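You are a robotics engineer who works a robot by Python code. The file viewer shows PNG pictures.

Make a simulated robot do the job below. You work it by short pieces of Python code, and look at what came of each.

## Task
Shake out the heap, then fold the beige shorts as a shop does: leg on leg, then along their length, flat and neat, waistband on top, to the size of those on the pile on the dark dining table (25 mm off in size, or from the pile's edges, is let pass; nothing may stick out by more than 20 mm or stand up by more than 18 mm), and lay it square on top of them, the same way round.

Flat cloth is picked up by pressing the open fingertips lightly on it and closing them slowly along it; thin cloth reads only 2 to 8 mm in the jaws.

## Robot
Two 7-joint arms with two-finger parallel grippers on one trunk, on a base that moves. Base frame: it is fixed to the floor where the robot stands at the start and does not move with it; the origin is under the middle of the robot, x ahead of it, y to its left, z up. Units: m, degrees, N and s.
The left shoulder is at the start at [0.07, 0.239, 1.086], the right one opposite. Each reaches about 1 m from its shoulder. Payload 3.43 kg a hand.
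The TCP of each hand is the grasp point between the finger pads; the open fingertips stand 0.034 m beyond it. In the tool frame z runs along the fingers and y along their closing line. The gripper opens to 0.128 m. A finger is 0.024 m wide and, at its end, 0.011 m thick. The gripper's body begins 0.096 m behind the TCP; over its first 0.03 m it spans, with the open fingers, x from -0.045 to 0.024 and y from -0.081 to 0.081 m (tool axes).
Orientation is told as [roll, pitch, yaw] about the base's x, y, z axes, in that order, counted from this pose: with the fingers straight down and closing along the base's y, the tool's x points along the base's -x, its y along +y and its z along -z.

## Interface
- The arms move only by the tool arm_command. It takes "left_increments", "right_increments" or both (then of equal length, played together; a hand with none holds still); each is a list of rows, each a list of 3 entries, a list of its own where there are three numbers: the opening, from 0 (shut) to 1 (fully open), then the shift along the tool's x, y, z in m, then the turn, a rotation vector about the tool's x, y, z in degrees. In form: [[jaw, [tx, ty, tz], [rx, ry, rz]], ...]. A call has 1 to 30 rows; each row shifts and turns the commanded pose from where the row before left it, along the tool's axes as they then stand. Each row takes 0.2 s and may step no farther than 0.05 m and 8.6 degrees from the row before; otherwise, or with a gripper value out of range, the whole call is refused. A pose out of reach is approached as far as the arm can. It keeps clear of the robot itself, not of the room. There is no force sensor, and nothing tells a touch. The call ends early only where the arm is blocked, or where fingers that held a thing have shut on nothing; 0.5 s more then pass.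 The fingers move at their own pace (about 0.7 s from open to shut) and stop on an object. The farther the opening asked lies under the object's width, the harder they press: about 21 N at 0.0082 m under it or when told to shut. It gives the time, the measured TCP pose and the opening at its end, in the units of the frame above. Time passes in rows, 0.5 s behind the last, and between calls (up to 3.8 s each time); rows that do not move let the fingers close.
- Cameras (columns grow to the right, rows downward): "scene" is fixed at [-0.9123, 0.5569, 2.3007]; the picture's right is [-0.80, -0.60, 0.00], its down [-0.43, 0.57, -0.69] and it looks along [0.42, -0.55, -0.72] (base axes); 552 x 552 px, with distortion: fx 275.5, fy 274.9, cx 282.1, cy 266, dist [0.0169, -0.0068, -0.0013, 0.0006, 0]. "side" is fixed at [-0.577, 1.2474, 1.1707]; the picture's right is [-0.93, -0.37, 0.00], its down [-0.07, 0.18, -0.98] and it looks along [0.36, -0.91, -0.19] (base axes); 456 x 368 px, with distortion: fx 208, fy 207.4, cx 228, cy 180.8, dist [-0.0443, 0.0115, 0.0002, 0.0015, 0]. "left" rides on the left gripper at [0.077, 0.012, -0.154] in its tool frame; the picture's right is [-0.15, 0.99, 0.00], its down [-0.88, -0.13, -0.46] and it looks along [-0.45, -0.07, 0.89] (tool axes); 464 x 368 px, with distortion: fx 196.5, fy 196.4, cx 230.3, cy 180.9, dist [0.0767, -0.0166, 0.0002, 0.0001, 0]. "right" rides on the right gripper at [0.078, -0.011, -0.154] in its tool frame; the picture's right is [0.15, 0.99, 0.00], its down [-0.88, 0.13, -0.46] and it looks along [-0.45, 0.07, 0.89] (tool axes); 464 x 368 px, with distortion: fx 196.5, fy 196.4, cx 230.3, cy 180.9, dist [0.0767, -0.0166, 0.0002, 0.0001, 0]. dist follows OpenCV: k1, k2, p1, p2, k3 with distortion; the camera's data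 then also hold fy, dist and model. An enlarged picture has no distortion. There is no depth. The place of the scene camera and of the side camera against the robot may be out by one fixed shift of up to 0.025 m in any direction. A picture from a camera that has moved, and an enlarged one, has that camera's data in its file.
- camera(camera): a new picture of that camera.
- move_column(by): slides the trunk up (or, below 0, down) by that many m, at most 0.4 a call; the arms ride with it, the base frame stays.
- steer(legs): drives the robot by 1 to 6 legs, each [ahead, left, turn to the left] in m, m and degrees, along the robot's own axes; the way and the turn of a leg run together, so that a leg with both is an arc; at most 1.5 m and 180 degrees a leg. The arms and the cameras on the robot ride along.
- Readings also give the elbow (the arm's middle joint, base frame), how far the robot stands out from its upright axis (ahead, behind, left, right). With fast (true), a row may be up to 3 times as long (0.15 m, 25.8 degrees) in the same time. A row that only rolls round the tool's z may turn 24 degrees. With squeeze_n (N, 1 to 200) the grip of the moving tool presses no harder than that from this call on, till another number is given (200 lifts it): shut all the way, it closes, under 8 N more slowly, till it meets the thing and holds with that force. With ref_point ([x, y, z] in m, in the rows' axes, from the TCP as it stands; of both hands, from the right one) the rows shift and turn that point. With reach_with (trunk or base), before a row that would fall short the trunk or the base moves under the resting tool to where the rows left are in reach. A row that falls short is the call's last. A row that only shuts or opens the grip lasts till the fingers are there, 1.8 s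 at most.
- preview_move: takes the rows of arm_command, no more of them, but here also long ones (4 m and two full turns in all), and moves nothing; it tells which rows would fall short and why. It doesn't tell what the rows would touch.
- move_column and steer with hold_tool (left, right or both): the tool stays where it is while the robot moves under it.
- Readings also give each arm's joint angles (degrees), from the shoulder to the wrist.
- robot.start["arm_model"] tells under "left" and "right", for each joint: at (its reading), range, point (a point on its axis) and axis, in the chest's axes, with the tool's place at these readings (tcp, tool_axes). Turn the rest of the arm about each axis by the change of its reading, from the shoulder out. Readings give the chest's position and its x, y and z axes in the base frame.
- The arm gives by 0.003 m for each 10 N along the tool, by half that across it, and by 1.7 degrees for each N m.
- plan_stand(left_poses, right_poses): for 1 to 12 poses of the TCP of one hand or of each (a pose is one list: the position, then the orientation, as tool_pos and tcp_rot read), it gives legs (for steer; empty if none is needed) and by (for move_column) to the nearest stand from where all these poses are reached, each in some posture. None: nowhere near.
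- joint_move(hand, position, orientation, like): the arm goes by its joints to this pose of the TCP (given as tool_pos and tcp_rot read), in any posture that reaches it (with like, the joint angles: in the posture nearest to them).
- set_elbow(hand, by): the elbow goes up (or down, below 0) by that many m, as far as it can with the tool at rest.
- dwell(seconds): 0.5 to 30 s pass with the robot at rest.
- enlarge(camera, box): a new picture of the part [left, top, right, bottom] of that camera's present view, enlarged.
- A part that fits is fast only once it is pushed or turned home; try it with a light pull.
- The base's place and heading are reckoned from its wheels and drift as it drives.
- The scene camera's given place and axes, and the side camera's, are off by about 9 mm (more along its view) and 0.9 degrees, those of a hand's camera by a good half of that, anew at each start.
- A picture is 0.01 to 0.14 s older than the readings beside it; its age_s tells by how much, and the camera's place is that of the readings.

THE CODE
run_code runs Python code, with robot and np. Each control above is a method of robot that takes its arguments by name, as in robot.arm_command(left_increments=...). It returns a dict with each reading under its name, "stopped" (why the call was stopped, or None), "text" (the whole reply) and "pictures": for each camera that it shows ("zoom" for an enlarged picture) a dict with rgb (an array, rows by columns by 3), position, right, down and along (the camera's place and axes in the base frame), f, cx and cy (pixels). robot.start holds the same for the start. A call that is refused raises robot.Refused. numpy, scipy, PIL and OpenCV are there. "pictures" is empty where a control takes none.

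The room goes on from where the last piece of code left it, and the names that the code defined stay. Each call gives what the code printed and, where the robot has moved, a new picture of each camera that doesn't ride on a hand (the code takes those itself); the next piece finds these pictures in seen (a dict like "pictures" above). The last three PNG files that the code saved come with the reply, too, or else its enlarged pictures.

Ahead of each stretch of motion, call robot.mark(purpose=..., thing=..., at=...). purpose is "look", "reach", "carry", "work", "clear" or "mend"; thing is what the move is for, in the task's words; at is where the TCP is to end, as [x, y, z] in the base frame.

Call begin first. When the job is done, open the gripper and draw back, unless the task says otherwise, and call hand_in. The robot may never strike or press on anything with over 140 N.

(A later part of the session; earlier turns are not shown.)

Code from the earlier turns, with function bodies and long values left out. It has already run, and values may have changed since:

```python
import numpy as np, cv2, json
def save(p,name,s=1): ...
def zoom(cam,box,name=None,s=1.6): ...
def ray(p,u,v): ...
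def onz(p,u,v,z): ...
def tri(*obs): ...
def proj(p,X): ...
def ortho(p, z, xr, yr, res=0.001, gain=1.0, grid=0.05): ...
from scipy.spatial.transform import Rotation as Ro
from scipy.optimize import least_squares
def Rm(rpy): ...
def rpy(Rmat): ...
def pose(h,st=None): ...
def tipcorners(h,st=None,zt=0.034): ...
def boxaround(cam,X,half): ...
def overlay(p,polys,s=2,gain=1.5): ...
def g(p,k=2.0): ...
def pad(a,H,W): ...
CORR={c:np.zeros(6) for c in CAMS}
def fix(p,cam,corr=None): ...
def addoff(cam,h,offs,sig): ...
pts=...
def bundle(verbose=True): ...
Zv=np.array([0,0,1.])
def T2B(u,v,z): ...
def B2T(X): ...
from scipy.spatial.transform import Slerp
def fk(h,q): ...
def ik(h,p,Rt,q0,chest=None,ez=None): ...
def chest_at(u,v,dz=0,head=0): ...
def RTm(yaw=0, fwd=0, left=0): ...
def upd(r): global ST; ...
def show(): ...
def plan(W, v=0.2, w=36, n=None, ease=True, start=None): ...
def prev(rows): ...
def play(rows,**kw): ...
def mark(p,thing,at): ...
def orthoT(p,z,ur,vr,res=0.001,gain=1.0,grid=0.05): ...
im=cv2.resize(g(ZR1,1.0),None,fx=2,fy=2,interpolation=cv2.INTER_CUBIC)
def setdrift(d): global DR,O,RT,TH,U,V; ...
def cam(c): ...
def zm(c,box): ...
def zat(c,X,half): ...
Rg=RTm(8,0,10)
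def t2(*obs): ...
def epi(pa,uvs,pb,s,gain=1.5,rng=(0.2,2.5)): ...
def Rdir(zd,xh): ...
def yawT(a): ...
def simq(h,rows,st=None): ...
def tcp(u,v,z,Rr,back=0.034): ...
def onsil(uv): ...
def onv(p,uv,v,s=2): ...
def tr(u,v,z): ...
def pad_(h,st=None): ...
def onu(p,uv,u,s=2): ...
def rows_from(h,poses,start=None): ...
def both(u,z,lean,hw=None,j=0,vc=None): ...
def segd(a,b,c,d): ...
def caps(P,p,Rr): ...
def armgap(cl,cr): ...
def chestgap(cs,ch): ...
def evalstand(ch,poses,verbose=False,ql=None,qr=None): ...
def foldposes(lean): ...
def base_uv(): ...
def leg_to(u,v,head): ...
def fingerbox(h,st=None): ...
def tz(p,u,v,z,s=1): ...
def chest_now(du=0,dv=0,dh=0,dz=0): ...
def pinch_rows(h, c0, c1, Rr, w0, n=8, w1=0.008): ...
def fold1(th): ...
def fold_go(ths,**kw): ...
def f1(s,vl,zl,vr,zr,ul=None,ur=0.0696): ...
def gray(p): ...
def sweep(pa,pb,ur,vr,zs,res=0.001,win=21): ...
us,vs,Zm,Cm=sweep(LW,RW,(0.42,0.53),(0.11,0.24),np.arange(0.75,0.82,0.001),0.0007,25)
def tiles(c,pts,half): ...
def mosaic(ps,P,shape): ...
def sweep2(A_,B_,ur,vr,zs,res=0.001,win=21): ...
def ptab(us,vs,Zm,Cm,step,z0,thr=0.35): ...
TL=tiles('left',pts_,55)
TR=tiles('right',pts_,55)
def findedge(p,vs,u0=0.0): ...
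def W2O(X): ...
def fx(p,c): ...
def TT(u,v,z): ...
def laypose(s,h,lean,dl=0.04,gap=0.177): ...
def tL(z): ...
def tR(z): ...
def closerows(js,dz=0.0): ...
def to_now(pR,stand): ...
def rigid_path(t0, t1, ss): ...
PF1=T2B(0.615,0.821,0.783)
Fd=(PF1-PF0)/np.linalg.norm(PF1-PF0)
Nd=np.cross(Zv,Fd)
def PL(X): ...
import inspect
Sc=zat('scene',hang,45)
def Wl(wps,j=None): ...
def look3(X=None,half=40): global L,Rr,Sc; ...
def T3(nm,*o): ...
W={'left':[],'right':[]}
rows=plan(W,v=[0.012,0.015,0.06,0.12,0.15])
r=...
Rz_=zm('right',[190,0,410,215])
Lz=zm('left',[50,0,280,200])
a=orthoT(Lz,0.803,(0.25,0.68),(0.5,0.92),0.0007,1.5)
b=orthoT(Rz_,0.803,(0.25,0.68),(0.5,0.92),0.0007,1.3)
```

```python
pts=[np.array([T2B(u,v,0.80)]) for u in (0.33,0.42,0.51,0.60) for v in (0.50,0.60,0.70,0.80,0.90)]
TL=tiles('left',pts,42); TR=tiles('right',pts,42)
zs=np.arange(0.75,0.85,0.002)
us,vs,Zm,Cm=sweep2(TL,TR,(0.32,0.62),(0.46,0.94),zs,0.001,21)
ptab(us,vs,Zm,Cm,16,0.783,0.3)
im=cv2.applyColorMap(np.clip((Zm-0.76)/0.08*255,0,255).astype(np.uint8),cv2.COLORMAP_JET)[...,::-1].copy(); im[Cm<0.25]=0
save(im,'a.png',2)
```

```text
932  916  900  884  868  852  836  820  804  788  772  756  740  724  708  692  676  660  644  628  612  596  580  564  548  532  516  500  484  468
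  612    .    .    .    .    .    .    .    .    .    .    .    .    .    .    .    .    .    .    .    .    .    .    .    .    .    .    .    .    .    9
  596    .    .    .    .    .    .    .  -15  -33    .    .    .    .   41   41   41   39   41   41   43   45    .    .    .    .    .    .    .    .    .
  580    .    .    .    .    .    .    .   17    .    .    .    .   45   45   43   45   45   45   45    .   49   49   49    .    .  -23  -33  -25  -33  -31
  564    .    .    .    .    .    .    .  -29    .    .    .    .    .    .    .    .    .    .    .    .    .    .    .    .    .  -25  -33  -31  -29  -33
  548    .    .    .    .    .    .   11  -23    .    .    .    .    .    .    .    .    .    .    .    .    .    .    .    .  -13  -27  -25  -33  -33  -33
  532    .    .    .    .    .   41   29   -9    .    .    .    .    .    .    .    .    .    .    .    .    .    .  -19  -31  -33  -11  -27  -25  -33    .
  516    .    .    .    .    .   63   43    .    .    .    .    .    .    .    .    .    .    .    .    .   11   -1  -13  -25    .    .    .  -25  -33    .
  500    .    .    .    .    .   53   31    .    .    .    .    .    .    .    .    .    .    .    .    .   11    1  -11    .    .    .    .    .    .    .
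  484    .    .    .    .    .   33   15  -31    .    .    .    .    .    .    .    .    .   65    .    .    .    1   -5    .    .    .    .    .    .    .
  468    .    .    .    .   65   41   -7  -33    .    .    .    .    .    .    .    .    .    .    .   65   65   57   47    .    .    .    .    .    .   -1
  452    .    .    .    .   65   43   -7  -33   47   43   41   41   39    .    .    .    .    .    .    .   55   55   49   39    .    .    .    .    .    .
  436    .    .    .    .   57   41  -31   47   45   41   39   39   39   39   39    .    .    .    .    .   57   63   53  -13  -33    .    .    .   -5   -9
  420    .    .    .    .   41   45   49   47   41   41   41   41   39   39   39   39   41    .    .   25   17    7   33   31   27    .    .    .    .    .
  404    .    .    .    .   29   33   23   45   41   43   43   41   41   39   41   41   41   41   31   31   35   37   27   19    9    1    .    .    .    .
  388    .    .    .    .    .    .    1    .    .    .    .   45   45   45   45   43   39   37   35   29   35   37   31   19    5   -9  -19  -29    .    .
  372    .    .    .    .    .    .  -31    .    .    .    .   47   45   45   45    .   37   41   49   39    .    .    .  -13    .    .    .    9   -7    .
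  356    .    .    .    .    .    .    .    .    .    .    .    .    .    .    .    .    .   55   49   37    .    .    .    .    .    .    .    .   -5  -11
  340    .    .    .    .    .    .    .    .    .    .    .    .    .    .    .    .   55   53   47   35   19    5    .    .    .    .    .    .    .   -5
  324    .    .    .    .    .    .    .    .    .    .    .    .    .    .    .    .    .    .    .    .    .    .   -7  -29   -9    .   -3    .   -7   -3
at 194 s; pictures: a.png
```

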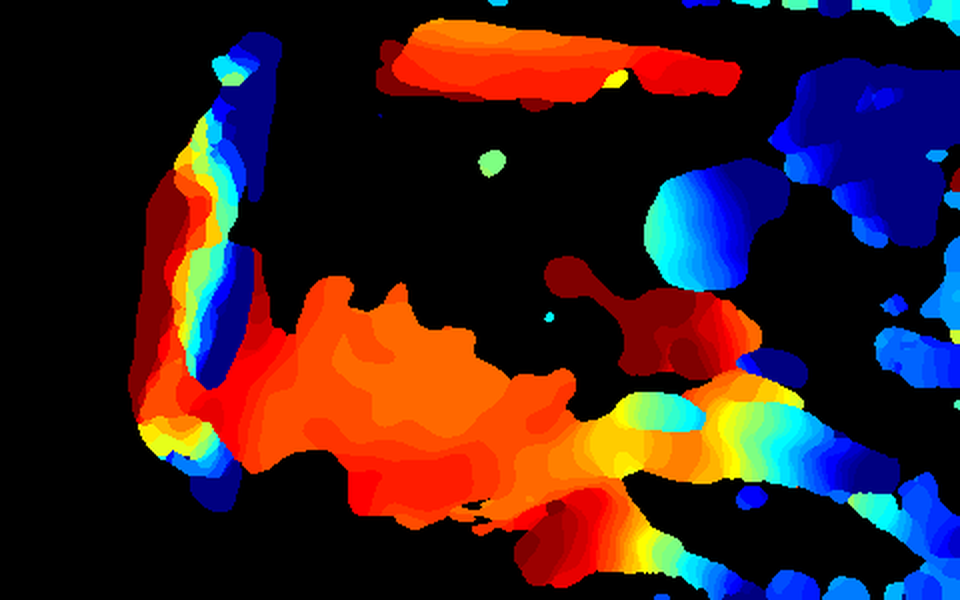

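```python
ED,ES=-Fd,-Nd
def PP(d,s,h): return PF1+d*ED+s*ES+h*Zv
def VV(a): return a[0]*ED+a[1]*ES+a[2]*Zv
def RP(z,x):
    z=VV(z); z=z/np.linalg.norm(z); x=VV(x); x=x-(x@z)*z; x/=np.linalg.norm(x); return np.column_stack([x,np.cross(z,x),z])
def TP(d,s,h,R_): return PP(d,s,h)-0.034*R_[:,2]
def tip(h):
    p,R_=pose(h); return PL(p+0.034*R_[:,2])
TR1,TL1=TR,TL
Ra=RP((-0.35,-0.35,-0.87),(0,1,0))
p0,R0=pose('right')
Rm=Slerp([0,1],Ro.from_matrix([R0,Ra]))([0.55]).as_matrix()[0]
W={'right':[(TP(0.28,0.12,0.14,Rm),Rm,0.45),(TP(0.285,0.2,0.08,Ra),Ra,0.55)]}
rows=plan(W,v=0.15,w=40); r=prev(rows)
Rg=RP((-0.55,0,-0.83),(0,1,0))
r2=prev(plan({'right':W['right']+[(TP(0.27,0.19,0.005,Rg),Rg,0.5),(TP(0.31,0.19,0.01,Rg),Rg,0.5)]},v=0.15,w=40))
if 'every row is in reach' in r['text'] and 'every row is in reach' in r2['text']:
    mark('mend','beige shorts',TP(0.27,0.19,0.005,Rg))
    r=play(rows); show(); look3(np.array([PP(0.15,0.17,0.02)]),half=34)
```

```text
Traceback (most recent call last):
  File "code92", line 14, in <module>
    rows=plan(W,v=0.15,w=40); r=prev(rows)
  File "code10", line 40, in plan
    p,Rr=(start or {}).get(h) or pose(h); L=[(p,Rr,JAW[h])]
                                 ~~~~^^^
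  File "code5", line 10, in pose
    return np.array(st[h+'_tool_pos'],float),Rm(st[h+'_tcp_rot'])
                                             ~~^^^^^^^^^^^^^^^^^^
TypeError: 'numpy.ndarray' object is not callable
at 194 s; pictures: none, as the robot has not moved
```

```python
import types,builtins
names={}
for n_,f_ in list(globals().items()):
    if isinstance(f_,types.FunctionType) and f_.__globals__ is globals():
        for c_ in f_.__code__.co_names:
            if c_ in ('R0','p0','Rm','Ra','Rg','PP','VV','RP','TP','tip','ED','ES','TL','TR','T3','Wl','W','X','L','Rr','Sc','Sd','Sz','Lz','Rz_','a','b','r','l','j','e','z','o','d','t','x','y','f','P_','R_','hang','pts','zs','us','vs','im','nm','sp','wps','rows','ol','pt'): names.setdefault(c_,[]).append(n_)
print(names)
```

```text
{'Rm': ['pose'], 'pts': ['bundle'], 'x': ['bundle', 'ik'], 'Rz_': ['onsil'], 'Sd': ['onsil'], 'Rr': ['tr', 'look3'], 'ED': ['PP', 'VV'], 'ES': ['PP', 'VV'], 'L': ['look3'], 'Sc': ['look3'], 'VV': ['RP'], 'PP': ['TP']}
at 194 s; pictures: none, as the robot has not moved
```

```python
def Rm(e): return Ro.from_euler('xyz',e,degrees=True).as_matrix()@np.diag([-1.,1,-1])
assert np.abs(pose('right')[1]-R0).max()<1e-6, (pose('right')[1],R0)
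Rmid=Slerp([0,1],Ro.from_matrix([R0,Ra]))([0.55]).as_matrix()[0]
W={'right':[(TP(0.28,0.12,0.14,Rmid),Rmid,0.45),(TP(0.285,0.2,0.08,Ra),Ra,0.55)]}
rows=plan(W,v=0.15,w=40); r=prev(rows)
Rg=RP((-0.55,0,-0.83),(0,1,0))
r2=prev(plan({'right':W['right']+[(TP(0.27,0.19,0.005,Rg),Rg,0.5),(TP(0.31,0.19,0.01,Rg),Rg,0.5)]},v=0.15,w=40))
if 'every row is in reach' in r['text'] and 'every row is in reach' in r2['text']:
    mark('mend','beige shorts',TP(0.27,0.19,0.005,Rg))
    r=play(rows); show(); look3(np.array([PP(0.15,0.17,0.02)]),half=34)
```

```text
14 rows; every row is in reach
18 rows; right hand would fall short: row 16, 17 (row 16: joint 5, 7 at its end (1 is at the shoulder); short by 0.012 m and 4.0 degrees; another posture of the arm reaches the last pose; with reach_with the robot looks for a place from which the rows are in reach)
at 194 s; pictures: scene, side
```

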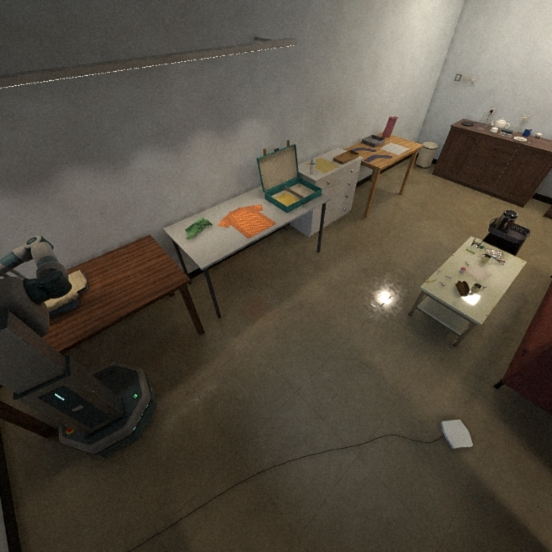

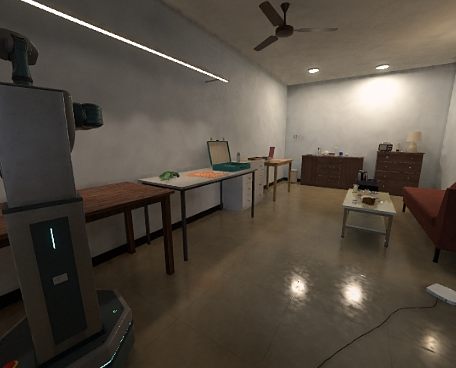

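```python
print([j['range'] for j in robot.start['arm_model']['right']['joints']] if 'joints' in robot.start['arm_model']['right'] else robot.start['arm_model']['right'])
for zz,xx in (((-0.55,0,-0.83),(0,1,0)),((-0.4,0,-0.9),(0,1,0)),((-0.55,-0.2,-0.83),(0,1,0)),((-0.55,0.2,-0.83),(0,1,0)),((-0.55,0,-0.83),(0.3,1,0)),((-0.55,0,-0.83),(-0.3,1,0)),((-0.7,-0.2,-0.7),(0,1,0))):
    Rg=RP(zz,xx); print(zz,xx,end=' ')
    r2=prev(plan({'right':W['right']+[(TP(0.25,0.19,0.005,Rg),Rg,0.5),(TP(0.33,0.19,0.01,Rg),Rg,0.5)]},v=0.15,w=40))
```

```text
{'at': [101.8, 19.86, -78.43, 119.05, -72.67, 97.98, -78.32], 'range': [[-66.0, 170.0], [-23.0, 147.0], [-147.0, 147.0], [2.0, 144.0], [-164.0, 164.0], [-115.0, 115.0], [-172.0, 172.0]], 'point': [[0.0659, -0.1648, 0.0004], [0.0659, -0.2409, 0.0003], [0.1841, -0.2846, 0.0254], [0.4693, -0.3565, 0.0927], [0.4786, -0.2471, 0.1174], [0.4332, -0.025, 0.149], [0.4335, -0.025, 0.094]], 'axis': [[0.0, -1.0, -0.0014], [0.2082, 0.0013, -0.9781], [0.9199, -0.3399, 0.1953], [-0.2706, -0.1899, 0.9438], [-0.1986, 0.9703, 0.1382], [-0.9798, -0.1998, -0.0055], [0.0055, 0.0006, -1.0]], 'slides': [False, False, False, False, False, False, False], 'tcp': [0.4345, -0.0249, -0.087], 'tool_axes': [[-1.0, 0.0027, -0.0055], [0.0027, 1.0, 0.0006], [0.0055, 0.0006, -1.0]]}
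(-0.55, 0, -0.83) (0, 1, 0) 20 rows; right hand would fall short: row 17, 18, 19 (row 17: joint 5, 7 at its end (1 is at the shoulder); short by 0.008 m and 4.0 degrees; another posture of the arm reaches the last pose; with reach_with the robot looks for a place from which the rows are in reach)
(-0.4, 0, -0.9) (0, 1, 0) 19 rows; every row is in reach
(-0.55, -0.2, -0.83) (0, 1, 0) 19 rows; right hand would fall short: row 17, 18, 19 (row 17: joint 5 at its end (1 is at the shoulder); short by 0.02 m and 1.0 degrees; another posture of the arm reaches the last pose; with reach_with the robot looks for a place from which the rows are in reach)
(-0.55, 0.2, -0.83) (0, 1, 0) 21 rows; right hand would fall short: row 17, 18, 19, 20 (row 17: joint 5, 7 at its end (1 is at the shoulder); short by 0.007 m and 3.0 degrees; another posture of the arm reaches the last pose; with reach_with the robot looks for a place from which the rows are in reach)
(-0.55, 0, -0.83) (0.3, 1, 0) 20 rows; right hand would fall short: row 17, 18, 19 (row 17: joint 5, 7 at its end (1 is at the shoulder); short by 0.011 m and 6.0 degrees; another posture of the arm reaches the last pose; with reach_with the robot looks for a place from which the rows are in reach)
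(-0.55, 0, -0.83) (-0.3, 1, 0) 20 rows; right hand would fall short: row 18, 19 (row 18: joint 5, 7 at its end (1 is at the shoulder); short by 0.022 m and 1.0 degrees; another posture of the arm reaches the last pose; with reach_with the robot looks for a place from which the rows are in reach)
(-0.7, -0.2, -0.7) (0, 1, 0) 20 rows; right hand would fall short: row 16, 17, 18, 19, 20 (row 16: joint 5 at its end (1 is at the shoulder); short by 0.019 m and 5.0 degrees; another posture of the arm reaches the last pose; with reach_with the robot looks for a place from which the rows are in reach)
at 194 s; pictures: scene, side
```

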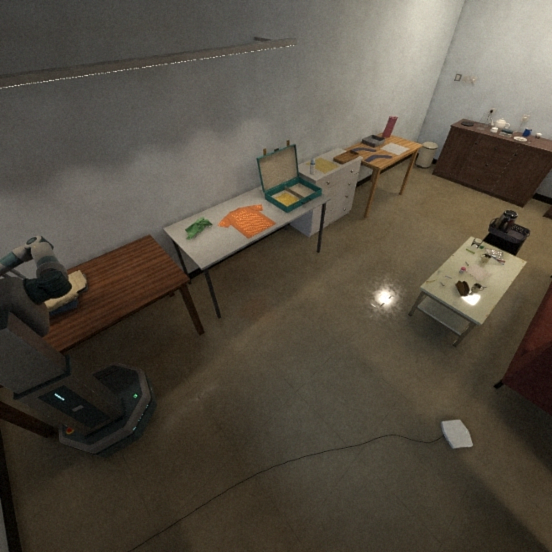

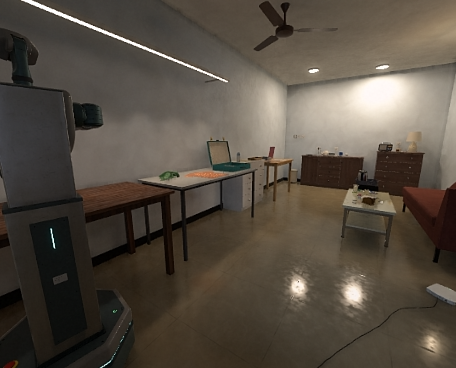

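```python
Sd=cam('side');Sf=cam('scene')
cs,cc=B2T(Sd['position']),B2T(Sf['position']); print(cs,cc,base_uv())
for tgt in ((0.30,0.55),(0.33,0.86),(0.6,0.55),(0.6,0.83)):
    print(tgt,[round(cs[1]+(tgt[1]-cs[1])*(u-cs[0])/(tgt[0]-cs[0]),3) for u in (-0.6,-0.45,-0.3,-0.15)])
W0=W
for zz in ((-0.55,0,-0.83),(-0.7,0,-0.7)):
  Rg=RP(zz,(0,1,0))
  seq=[]
  rows=plan({'right':W0['right']+[(TP(0.25,0.19,0.005,Rg),Rg,0.5),(TP(0.33,0.19,0.01,Rg),Rg,0.5)]},v=0.15,w=40)
  out=simq('right',rows['right']); print(zz,out[13],out[-1])
  for du,dv,dh,dz in ((0,0,0,0),(-0.1,0,0,0),(-0.1,0,0,-0.1),(-0.15,0,0,-0.15),(0,0,0,-0.15),(-0.1,-0.2,12,-0.1),(-0.1,0.1,0,-0.1)):
    ch=chest_now(du,dv,dh,dz); q=out[13][0]
    for d_ in (0.17,0.25,0.33):
        q,e,a,P_=ik('right',TP(d_,0.2,0.005,Rg),Rg,q,ch)
    print('  ',(du,dv,dh,dz),q,e,a,B2T(P_[3]).round(2))
```

```text
[-1.27084151  1.17287399  1.16876095] [-1.4777351   0.43334441  2.30089406] (np.float64(-0.12947706990036648), np.float64(0.884113080080832), np.float64(-12.0))
(0.3, 0.55) [np.float64(0.907), np.float64(0.847), np.float64(0.788), np.float64(0.728)]
(0.33, 0.86) [np.float64(1.042), np.float64(1.012), np.float64(0.983), np.float64(0.954)]
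(0.6, 0.55) [np.float64(0.95), np.float64(0.9), np.float64(0.85), np.float64(0.8)]
(0.6, 0.83) [np.float64(1.05), np.float64(1.022), np.float64(0.995), np.float64(0.967)]
(-0.55, 0, -0.83) (array([  53. ,   50.6,  -84.9,  134.1, -142.7,   66.8,  168.5]), 0.0, 0.0, array([0.06, 0.28, 1.11])) (array([  37.1,   37.9,  -80.5,  134.8, -161. ,   94.8,  169. ]), 0.011, 9.3, array([0.06, 0.35, 1.01]))
   (0, 0, 0, 0) [  37.1   39.9  -81.   134.6 -161.    92.5  169. ] 0.0108 9.1 [0.05 0.35 1.01]
   (-0.1, 0, 0, 0) [  44.8   35.5  -83.4  122.5 -161.    85.7  169. ] 0.0035 3.3 [0.   0.36 1.03]
   (-0.1, 0, 0, -0.1) [  48.8   34.9  -76.7  133.3 -156.3   98.8  169. ] 0.0 0.0 [0.02 0.36 0.95]
   (-0.15, 0, 0, -0.15) [  59.    33.2  -76.4  128.8 -146.5   97.6  169. ] 0.0 0.0 [0.02 0.36 0.95]
   (0, 0, 0, -0.15) [  46.8   33.   -68.6  141.  -144.   112.   169. ] 0.0461 9.0 [0.12 0.37 0.89]
   (-0.1, -0.2, 12, -0.1) [  40.1   17.7  -68.4  128.2 -161.   112.   169. ] 0.0129 8.5 [0.12 0.34 0.88]
   (-0.1, 0.1, 0, -0.1) [  57.2   51.1  -84.5  133.2 -151.4   81.9  169. ] 0.0 0.0 [-0.03  0.38  1.03]
(-0.7, 0, -0.7) (array([  52.6,   51.3,  -84.6,  134.5, -143.1,   65.7,  168.3]), 0.0, 0.0, array([0.06, 0.28, 1.11])) (array([  39.1,   39.7,  -82.4,  135.4, -161. ,   91.3,  169. ]), 0.0236, 19.8, array([0.06, 0.34, 1.02]))
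   (0, 0, 0, 0) [  39.    41.7  -82.8  135.  -161.    89.   169. ] 0.0233 19.6 [0.05 0.33 1.03]
   (-0.1, 0, 0, 0) [  46.7   37.1  -85.6  123.  -161.    82.1  169. ] 0.0149 14.0 [0.   0.35 1.04]
   (-0.1, 0, 0, -0.1) [  49.    36.8  -79.2  135.  -161.    95.6  169. ] 0.0093 7.8 [0.01 0.35 0.96]
   (-0.15, 0, 0, -0.15) [  54.2   34.3  -77.9  132.7 -161.    96.9  169. ] 0.0025 2.1 [-0.    0.36  0.93]
   (0, 0, 0, -0.15) [  44.6   31.6  -75.7  141.  -161.   112.   169. ] 0.0654 11.5 [0.12 0.38 0.87]
   (-0.1, -0.2, 12, -0.1) [  43.3   18.6  -72.4  129.3 -161.   112.   169. ] 0.0198 16.5 [0.14 0.34 0.89]
   (-0.1, 0.1, 0, -0.1) [  48.4   52.4  -78.2  135.3 -161.    80.7  166.8] 0.0063 5.3 [-0.06  0.38  1.  ]
at 194 s; pictures: none, as the robot has not moved
```

```python
rows=plan(W0,v=0.15,w=40); r=prev(rows)
if 'every row is in reach' in r['text']:
    mark('mend','beige shorts',TP(0.27,0.19,0.005,Ra))
    r=play(rows); show(); look3(np.array([PP(0.15,0.17,0.02)]),half=34)
```

```text
14 rows; every row is in reach
left uvz [0.5776 0.8544 0.9641] xyz [1.1889, 0.5775, 0.9641] [-17.8, 5.8, -20.5] w 0.0333 q [83.0, 28.4, -93.5, 74.8, -77.8, 72.1, -132.8]
right uvz [0.2934 0.6475 0.8917] xyz [0.8686, 0.4326, 0.8917] [-23.3, -19.3, 79.0] w 0.0699 q [51.3, 52.2, -81.3, 134.5, -138.6, 64.6, 165.4]
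t 197.6 base [0.5025, 0.75, -23.7] chest [0.5071, 0.7443, 1.2903] stopped None
at 198 s; pictures: scene, side, a.png, b.png, c.png
```

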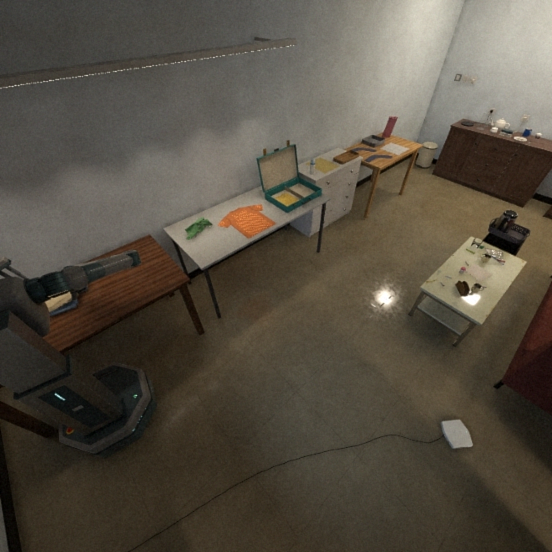

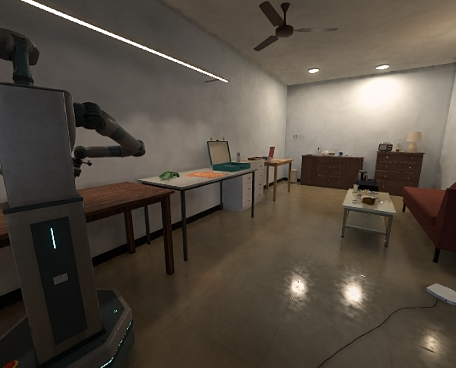

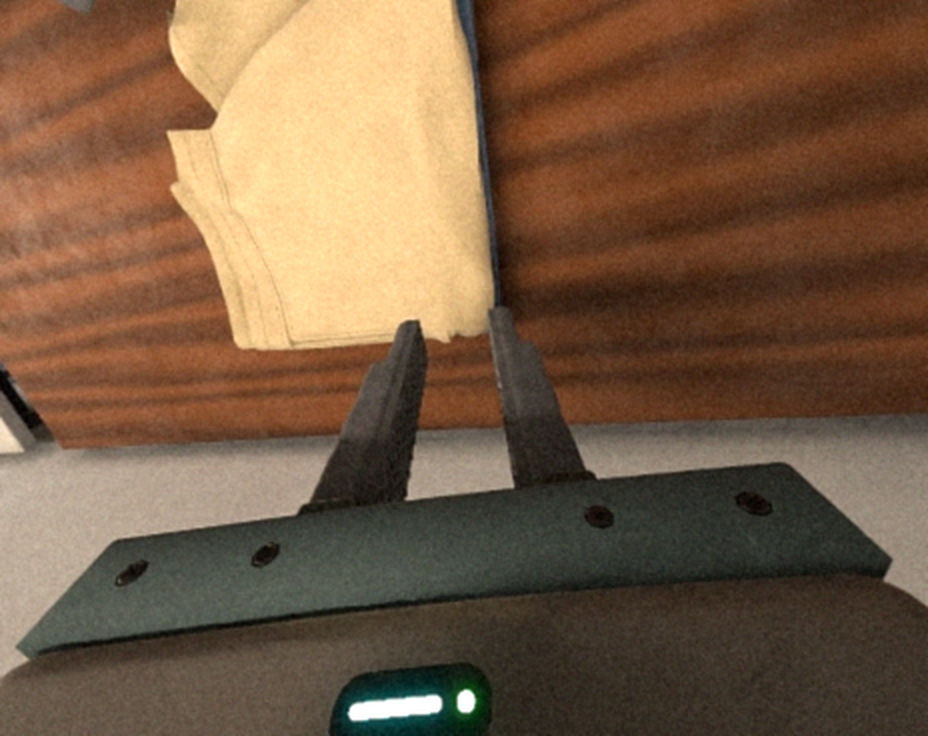

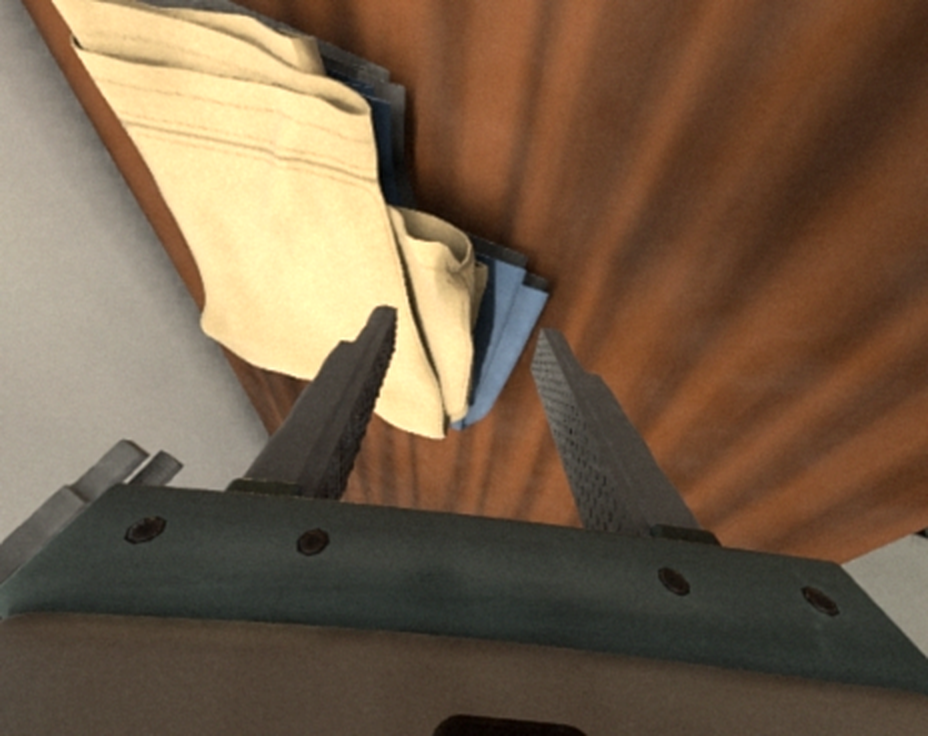

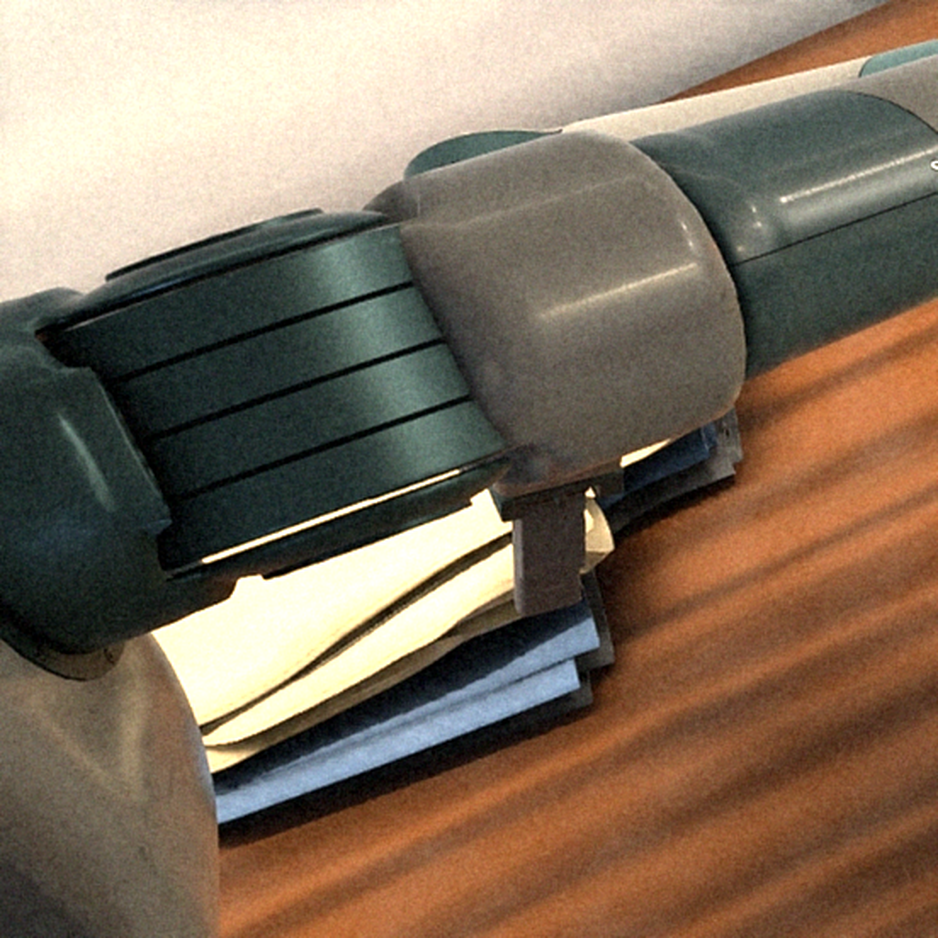

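```python
def rot180(p,k_): return g(p,k_)[::-1,::-1].copy()
Z1=zm('right',[178,85,288,172]); Z2=zm('right',[100,0,220,95]); Z3=zm('right',[15,0,290,225])
save(rot180(Z1,1.4),'a.png',2); save(rot180(Z2,1.3),'b.png',2); save(rot180(Z3,1.2),'c.png',2)
print(PL(Z1['position']),Z1['rgb'].shape,Z2['rgb'].shape,Z3['rgb'].shape)
```

```text
[0.3289 0.3405 0.2165] (374, 464, 3) (374, 464, 3) (374, 464, 3)
at 198 s; pictures: a.png, b.png, c.png
```

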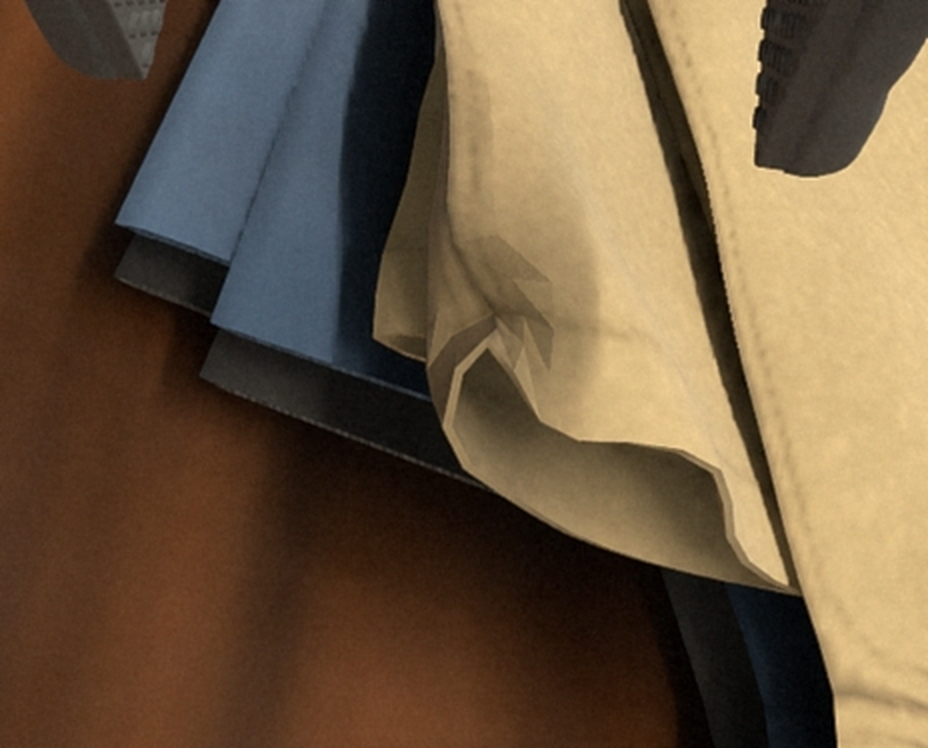

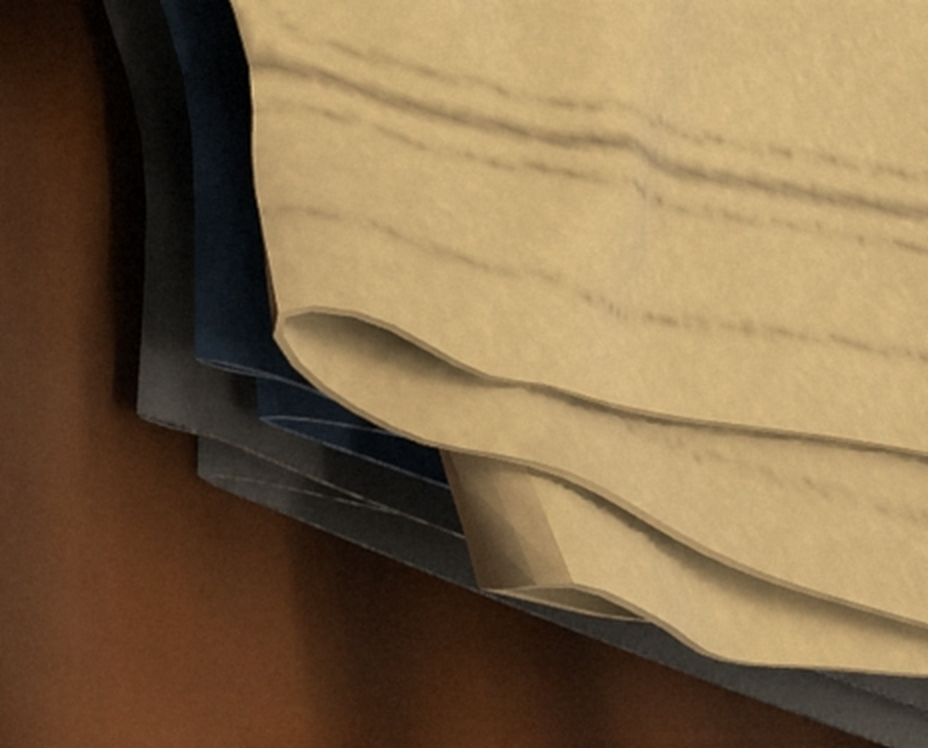

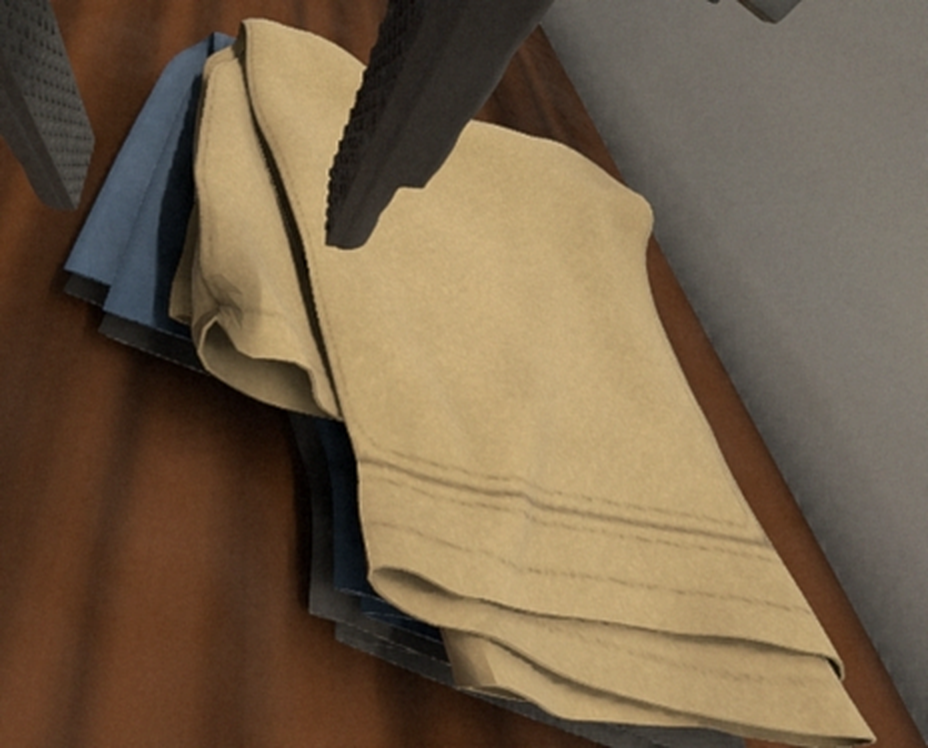

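```python
def U2(x,y,p=None): return (464-1-(x-0.5)/2,374-1-(y-0.5)/2)
pts=[np.array([PP(d_,s_,0.02)]) for d_ in (0.02,0.10,0.18,0.26,0.32) for s_ in (0.03,0.12,0.2,0.28)]
TR2=tiles('right',pts,50)
def sweepP(A_,B_,dr,sr,hs,res=0.001,win=15,clip=0.04):
    ds=np.arange(dr[0],dr[1],res); ss=np.arange(sr[0],sr[1],res); A,Bv=np.meshgrid(ds,ss,indexing='ij'); S=[]
    bl=lambda a: cv2.GaussianBlur(a,(0,0),win/3.5)
    for h in hs:
        P=PF1+A.reshape(-1,1)*ED+Bv.reshape(-1,1)*ES+h*Zv
        a,b=[np.clip(mosaic(ps,P,A.shape),-clip,clip) for ps in(A_,B_)]
        S.append(bl(a*b)/np.sqrt(bl(a*a)*bl(b*b)+1e-12))
    S=np.array(S); return ds,ss,np.array(hs)[S.argmax(0)],S.max(0)
def orthoP(p,h,dr=(-0.04,0.36),sr=(-0.04,0.33),res=0.0005,gain=1.3):
    ds=np.arange(dr[0],dr[1],res); ss=np.arange(sr[0],sr[1],res); A,Bv=np.meshgrid(ds,ss,indexing='ij')
    P=PF1+A.reshape(-1,1)*ED+Bv.reshape(-1,1)*ES+h*Zv; uv=proj(p,P).astype(np.float32)
    uv[((P-p['position'])@p['along'])<0.02]=-10
    im=cv2.remap(p['rgb'],uv[:,0].reshape(A.shape),uv[:,1].reshape(A.shape),cv2.INTER_CUBIC); im=np.clip(im*float(gain),0,255).astype(np.uint8).copy()
    for x in np.arange(0,dr[1],0.05):
        for y in np.arange(0,sr[1],0.05): cv2.drawMarker(im,(int(round((y-sr[0])/res)),int(round((x-dr[0])/res))),(0,255,255),cv2.MARKER_CROSS,7,1)
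        cv2.putText(im,'%.2f'%x,(2,int((x-dr[0])/res)),cv2.FONT_HERSHEY_SIMPLEX,0.4,(255,255,0),1)
    for y in np.arange(0,sr[1],0.05): cv2.putText(im,'%.2f'%y,(int((y-sr[0])/res)-14,12),cv2.FONT_HERSHEY_SIMPLEX,0.4,(255,255,0),1)
    return im
T3('pile hem2 corner',(Z1,*U2(115,222)),(Rz_,441/2,694/2))
T3('pile hem2 corner S',(Z1,*U2(115,222)),(Sc,579/1.7,688/1.7))
T3('pile hem1 corner S',(Z1,*U2(211,323)),(Sc,599/1.7,647/1.7))
T3('upper waist corner',(Z2,*U2(275,333)),(Rz_,635/2,534/2))
T3('upper waist corner L',(Z2,*U2(275,333)),(Lz,153/2,243/2))
T3('lower waist corner',(Z2,*U2(480,590)),(Rz_,683/2,468/2))
T3('lower waist corner L',(Z2,*U2(480,590)),(Lz,156/2,345/2))
T3('far waist top',(Z3,*U2(843,672)),(Rz_,738/2,137/2))
T3('far waist 2',(Z3,*U2(876,738)),(Rz_,767/2,150/2))
T3('lower leg corner',(Z1,*U2(374,338)),(Rz_,543/2,640/2))
T3('lower leg corner L',(Z1,*U2(374,338)),(Lz,161/2,30/2))
T3('lower leg corner S',(Z1,*U2(374,338)),(Sc,581/1.7,599/1.7))
hs=np.arange(-0.03,0.066,0.0015)
ds,ss,Hm,Cm=sweepP(TR1,TR2,(-0.01,0.31),(-0.01,0.31),hs)
ptab(ds,ss,Hm,Cm,14,0,0.25)
im=cv2.applyColorMap(np.clip((Hm+0.01)/0.06*255,0,255).astype(np.uint8),cv2.COLORMAP_JET)[...,::-1].copy(); im[Cm<0.2]=0
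save(im,'a.png',2)
save(np.hstack([orthoP(Rz_,0.025,res=0.0007),orthoP(Z3,0.025,res=0.0007,gain=1.2)]),'b.png')
```

```text
pile hem2 corner [ 0.3089  0.1863 -0.0051] [0.0028, 0.0028]
pile hem2 corner S [ 0.3112  0.184  -0.0044] [0.0015, 0.0015]
pile hem1 corner S [ 0.2926  0.197  -0.0015] [0.0013, 0.0013]
upper waist corner [0.1961 0.2697 0.0252] [0.0022, 0.0022]
upper waist corner L [0.1983 0.2691 0.0248] [0.0, 0.0]
lower waist corner [0.1588 0.2909 0.022 ] [0.0072, 0.0072]
lower waist corner L [0.161  0.2906 0.0205] [0.0047, 0.0047]
far waist top [-0.0028  0.254   0.0332] [0.0024, 0.0024]
far waist 2 [-0.0014  0.2731  0.0353] [0.0026, 0.0026]
lower leg corner [0.2679 0.215  0.0307] [0.0089, 0.0089]
lower leg corner L [0.271  0.2156 0.0306] [0.0063, 0.0063]
lower leg corner S [0.2709 0.1991 0.0127] [0.0011, 0.0011]
        -3   11   25   39   53   67   81   95  109  123  137  151  165  179  193  207  221  235  249  263  277  291  305
   -3    .    .    .    .    .   14   38   39   39   14   41   53   53   41   42   42   42   26   45   24    .    .    .
   11    .  -19   -7    .    .   54   54   56   45   36   57   57   57  -25   59   59   60    0   54  -30  -22    .    .
   25  -19   -3  -18    .    .    .    .    .    .    .    .  -15    .    .    0   23   27   -9    2  -25  -25    .    .
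   39   35  -21    .   18  -22    .    .    .   -3  -10    .    .    .  -15  -27   29   24    .   -6  -25  -27    .    .
   53   35  -25    .    .    .    .    .   11    .    .   21   33    .  -15    .   27   23    6   -6  -25  -12    .    .
   67   29    .    .   38    .    .    .    .    .    .    .    .    .    .    .   23   18    2   -6  -24  -12    .    .
   81   41    .    .    .    .   47    .   45    .    .    .    .    .    .    .  -12   21    6   -6    6  -12  -16    .
   95   26    .  -22    .    .    .   23   -3  -16    .    .    .    .    .    .   -7   39    6   -9   33   11   -1    .
  109  -16    .    .    5    .   14   -9  -25    .    .    .    .  -12    .    .    .   23   32   21   20   11    .    .
  123    .    .    .    .  -21    .    .    0  -13   -3    .    .    .    .    .    .    .   36   33  -10    .   20    .
  137    .  -22    .    .    .    .    .   36    .    .    .    .  -30  -16    .    .   -1   32   12   -9  -22    .    .
  151    .    .    .    .    .    .    .    .    .   18    .    .    .    .    .    .   29   24   11    3   12   29    .
  165    .    .    .    .    .    .    .    .    .    .    .    .    .    .    .  -15    .   27   14   18    .    .    .
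  179    .    .    .    .    .   65    .    .    .    .    .    .    .    .  -22    .    .   24    .   30   23   14    .
  193  -18    .    .    .    .    .    .    .    .    .    .    .    .    .    .    .   15   11   12   18   24    .   12
  207  -12   29    .    .    .    .    .    .    .    .    .    .   23   20   18    9   -4   27   15    3   38   54    .
  221   30    2  -15   62   20   18    0   45    .    0   23   24   23   62   20    .    .    .   51   50   11    .   60
  235   29    .    .   62   60    5  -15  -28   21   23   23   -1   -1  -22   12   29   39   29   39    .   56    .    .
  249   26    .   63   60   20    3  -25    .    .   33  -30    .   65   63   45   60   35   29    .   60    .   63    .
  263   62   23   33   21   20  -18  -21  -30   12   56   60   63   57   38   27    .   23   54    .    .    .  -28    .
  277   44   21  -12   35  -13   12    .    6   23    .   -1   26   24   21   18   21   12    .    .    .    .   12   11
  291   45    2    6  -22  -16   15   -9   63    .    .   51  -28   57  -21  -22   -9   60   63    .    .   56   54   56
  305   39    .   47  -24  -24  -22  -22  -22    .  -18    6  -24    .  -13  -12   41   32   54    .   27    .    .    .
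at 198 s; pictures: a.png, b.png
```

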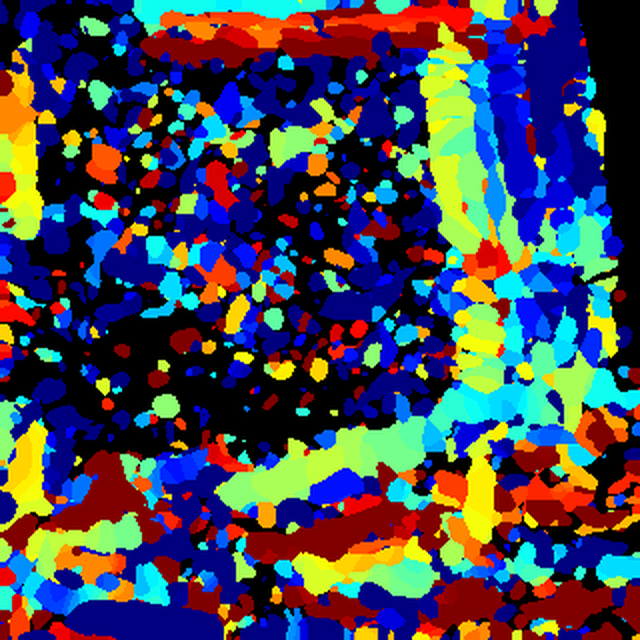

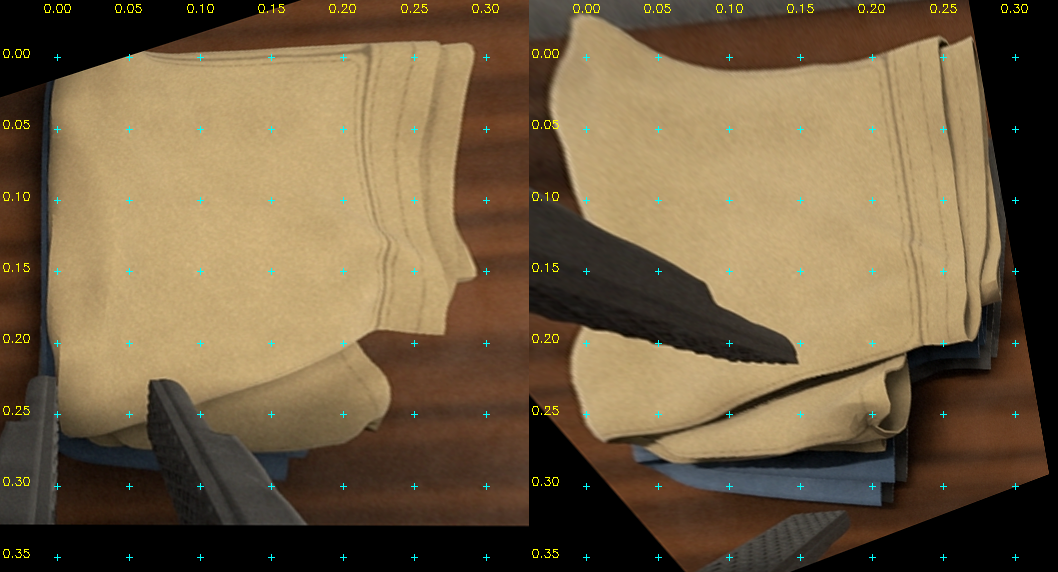

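```python
print({k_:(v_ if not hasattr(v_,'shape') else v_.shape) for k_,v_ in TR2[0].items() if k_!='raw'})
def mos(ps,h,dr=(-0.03,0.33),sr=(-0.03,0.32),res=0.0005):
    ds=np.arange(dr[0],dr[1],res); ss=np.arange(sr[0],sr[1],res); A,Bv=np.meshgrid(ds,ss,indexing='ij')
    P=PF1+A.reshape(-1,1)*ED+Bv.reshape(-1,1)*ES+h*Zv
    return np.clip(mosaic(ps,P,A.shape),-0.04,0.04)
ims=[mos(t_,0.02) for t_ in (TR1,TL1,TR2)]
save(np.hstack([((i_+0.04)/0.08*255).astype(np.uint8) for i_ in ims]),'a.png')
```

```text
{'position': (3,), 'right': (3,), 'down': (3,), 'along': (3,), 'f': 929.1, 'cx': 749.7, 'cy': 279.5, 'age_s': 0.042, 'rgb': (374, 464, 3), 'cam': 'right', 'g': (374, 464)}
at 198 s; pictures: none, as the robot has not moved
```

```python
print(CORR)
DR=(-0.03,0.33);SR=(-0.03,0.32);RES=0.0005
def besttile(ps,X):
    b=None
    for p in ps:
        u,v=proj(p,X)[0]; m=min(u,v,463-u,373-v)
        if b is None or m>b[0]: b=(m,p,u,v)
    return b
def match(ia,ib,pa,pb,h,step=24,hw=24,sr=30,thr=0.3,DR=DR,SR=SR):
    out=[]
    for i in range(hw+sr,ia.shape[0]-hw-sr,step):
        for j in range(hw+sr,ia.shape[1]-hw-sr,step):
            t=ia[i-hw:i+hw+1,j-hw:j+hw+1]; s=ib[i-hw-sr:i+hw+sr+1,j-hw-sr:j+hw+sr+1]
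            if (t==0).mean()>0.02 or t.std()<1e-4: continue
            c=cv2.matchTemplate(s,t,cv2.TM_CCOEFF_NORMED); y,x=np.unravel_index(c.argmax(),c.shape); m=c[y,x]
            if m<thr or min(x,y)<1 or max(x,y)>2*sr-1: continue
            c2=c.copy(); c2[max(0,y-5):y+6,max(0,x-5):x+6]=-1
            if c2.max()>0.72*m: continue
            dy=0.5*(c[y-1,x]-c[y+1,x])/(c[y-1,x]-2*m+c[y+1,x]); dx=0.5*(c[y,x-1]-c[y,x+1])/(c[y,x-1]-2*m+c[y,x+1])
            A=PP(DR[0]+i*RES,SR[0]+j*RES,h); B=PP(DR[0]+(i+y+dy-sr)*RES,SR[0]+(j+x+dx-sr)*RES,h)
            out.append((besttile(pa,A)[1:],besttile(pb,B)[1:],m,(i,j,y+dy-sr,x+dx-sr)))
    return out
M={}
S3={'R1':TR1,'L1':TL1,'R2':TR2}; I3=dict(zip(S3,ims))
for a_,b_ in (('R1','L1'),('R1','R2'),('L1','R2')):
    M[a_,b_]=match(I3[a_],I3[b_],S3[a_],S3[b_],0.02,thr=0.2); print(a_,b_,len(M[a_,b_]),np.median([m[3][2:] for m in M[a_,b_]],axis=0) if M[a_,b_] else None)
save(np.hstack([((i_[::2,::2]+0.04)/0.08*255).astype(np.uint8) for i_ in ims]),'a.png')
```

```text
{'scene': array([ 0.00468041,  0.0101646 ,  0.01416849,  0.00329585,  0.00156847, -0.0017837 ]), 'side': array([ 0.0025603 , -0.00270514, -0.0049527 ,  0.00376196,  0.00225759, -0.00141289]), 'left': array([ 0.00477812,  0.00088704,  0.00184596,  0.00035133, -0.00059117, -0.00132678]), 'right': array([ 0.0017362 , -0.00182293, -0.00114315, -0.00054382, -0.00416516,  0.00100112])}
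R1 L1 346 [12.83904413 -2.78377607]
R1 R2 109 [  3.72157475 -16.94080158]
L1 R2 85 [ -8.15906598 -13.21265885]
at 198 s; pictures: a.png
```

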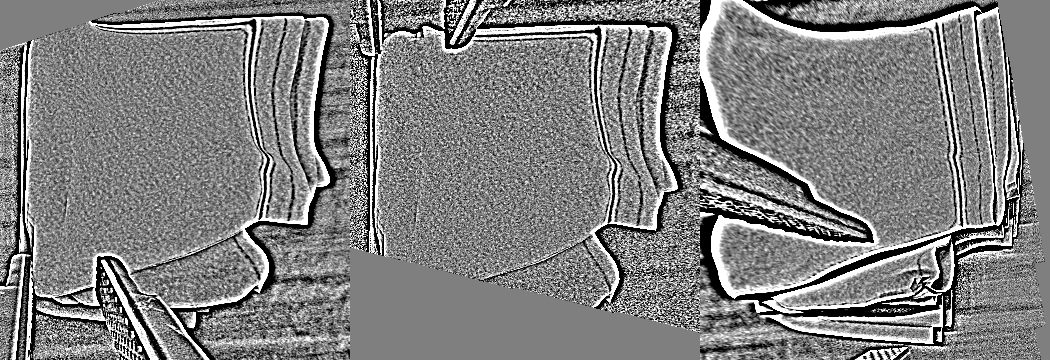

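```python
def unit_raw(p,u,v):
    r_=p['raw']; return np.array([(u-r_['cx'])/r_['f'],(v-r_['cy'])/r_.get('fy',r_['f']),1.0])
def rawM(p):
    r_=p['raw']; M_=np.stack([r_['right'],r_['down'],r_['along']],1).astype(float); U_,_,Vt=np.linalg.svd(M_); return U_@Vt,np.array(r_['position'],float)
def mktracks(Mdict,ref_order):
    tr_={}
    for (a_,b_),ms in Mdict.items():
        for A,B,m,(i,j,_,_) in ms:
            t=tr_.setdefault((a_,i,j),[A]); t.append(B)
    return list(tr_.values())
tracks=mktracks(M,None)
# table matches
DT=(0.30,0.48);STb=(0.0,0.45)
man=[[(Z1,*U2(115,222)),(Rz_,441/2,694/2)],[(Z2,*U2(275,333)),(Rz_,635/2,534/2),(Lz,153/2,243/2)],[(Z3,*U2(876,738)),(Rz_,767/2,150/2)]]
def pack(tracks):
    idx=[];dc=[];Ms=[];os=[];cm=[]
    for n_,t in enumerate(tracks):
        for p,u,v in t:
            M_,o=rawM(p); idx.append(n_); x=unit_raw(p,u,v); dc.append(x/np.linalg.norm(x)); Ms.append(M_); os.append(o); cm.append(p['cam']=='right')
    return np.array(idx),np.array(dc),np.array(Ms),np.array(os),np.array(cm).astype(int)
def solvepts(x,PK):
    idx,dc,Ms,os,cm=PK; c=x.reshape(2,6)
    Rc=Ro.from_rotvec(c[:,:3]).as_matrix()[cm]; d=np.einsum('nij,njk,nk->ni',Ms,Rc,dc); o=os+np.einsum('nij,nj->ni',Ms,c[cm,3:])
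    Mm=np.eye(3)-d[:,:,None]*d[:,None,:]; n=idx.max()+1; A=np.zeros((n,3,3)); b=np.zeros((n,3))
    np.add.at(A,idx,Mm); np.add.at(b,idx,np.einsum('nij,nj->ni',Mm,o)); X=np.linalg.solve(A,b[...,None])[...,0]
    return X,np.einsum('nij,nj->ni',Mm,X[idx]-o)
x0=np.concatenate([CORR['left'],CORR['right']]); PK=pack(tracks+man)
sig=np.array(([0.005]*3+[0.003]*3)*2)
def resf(x):
    X,e=solvepts(x,PK); return np.concatenate([e.ravel()/0.0006,(x-x0*0.7)/sig])
s_=least_squares(resf,x0,loss='soft_l1',x_scale=sig); x1=s_.x
for x in (x0,x1):
    X,e=solvepts(x,PK); print(x.round(4),np.percentile(np.linalg.norm(e,axis=1),[25,50,75,90]).round(5),np.percentile(PL(X)[:,2],[10,50,90]))
print(PL(X[-3:]))
```

```text
[ 0.0048  0.0009  0.0018  0.0004 -0.0006 -0.0013  0.0017 -0.0018 -0.0011 -0.0005 -0.0042  0.001 ] [0.00015 0.00066 0.00165 0.00298] [0.0235  0.0381  0.05405]
[-0.0033  0.0002  0.0003 -0.0142 -0.0456  0.0045 -0.004  -0.0026 -0.0117  0.0045  0.0217  0.0302] [0.00002 0.00004 0.00007 0.00012] [0.0457  0.0473  0.05895]
[[0.3226 0.1675 0.0209]
 [0.2242 0.2391 0.0471]
 [0.053  0.2405 0.0561]]
at 198 s; pictures: none, as the robot has not moved
```

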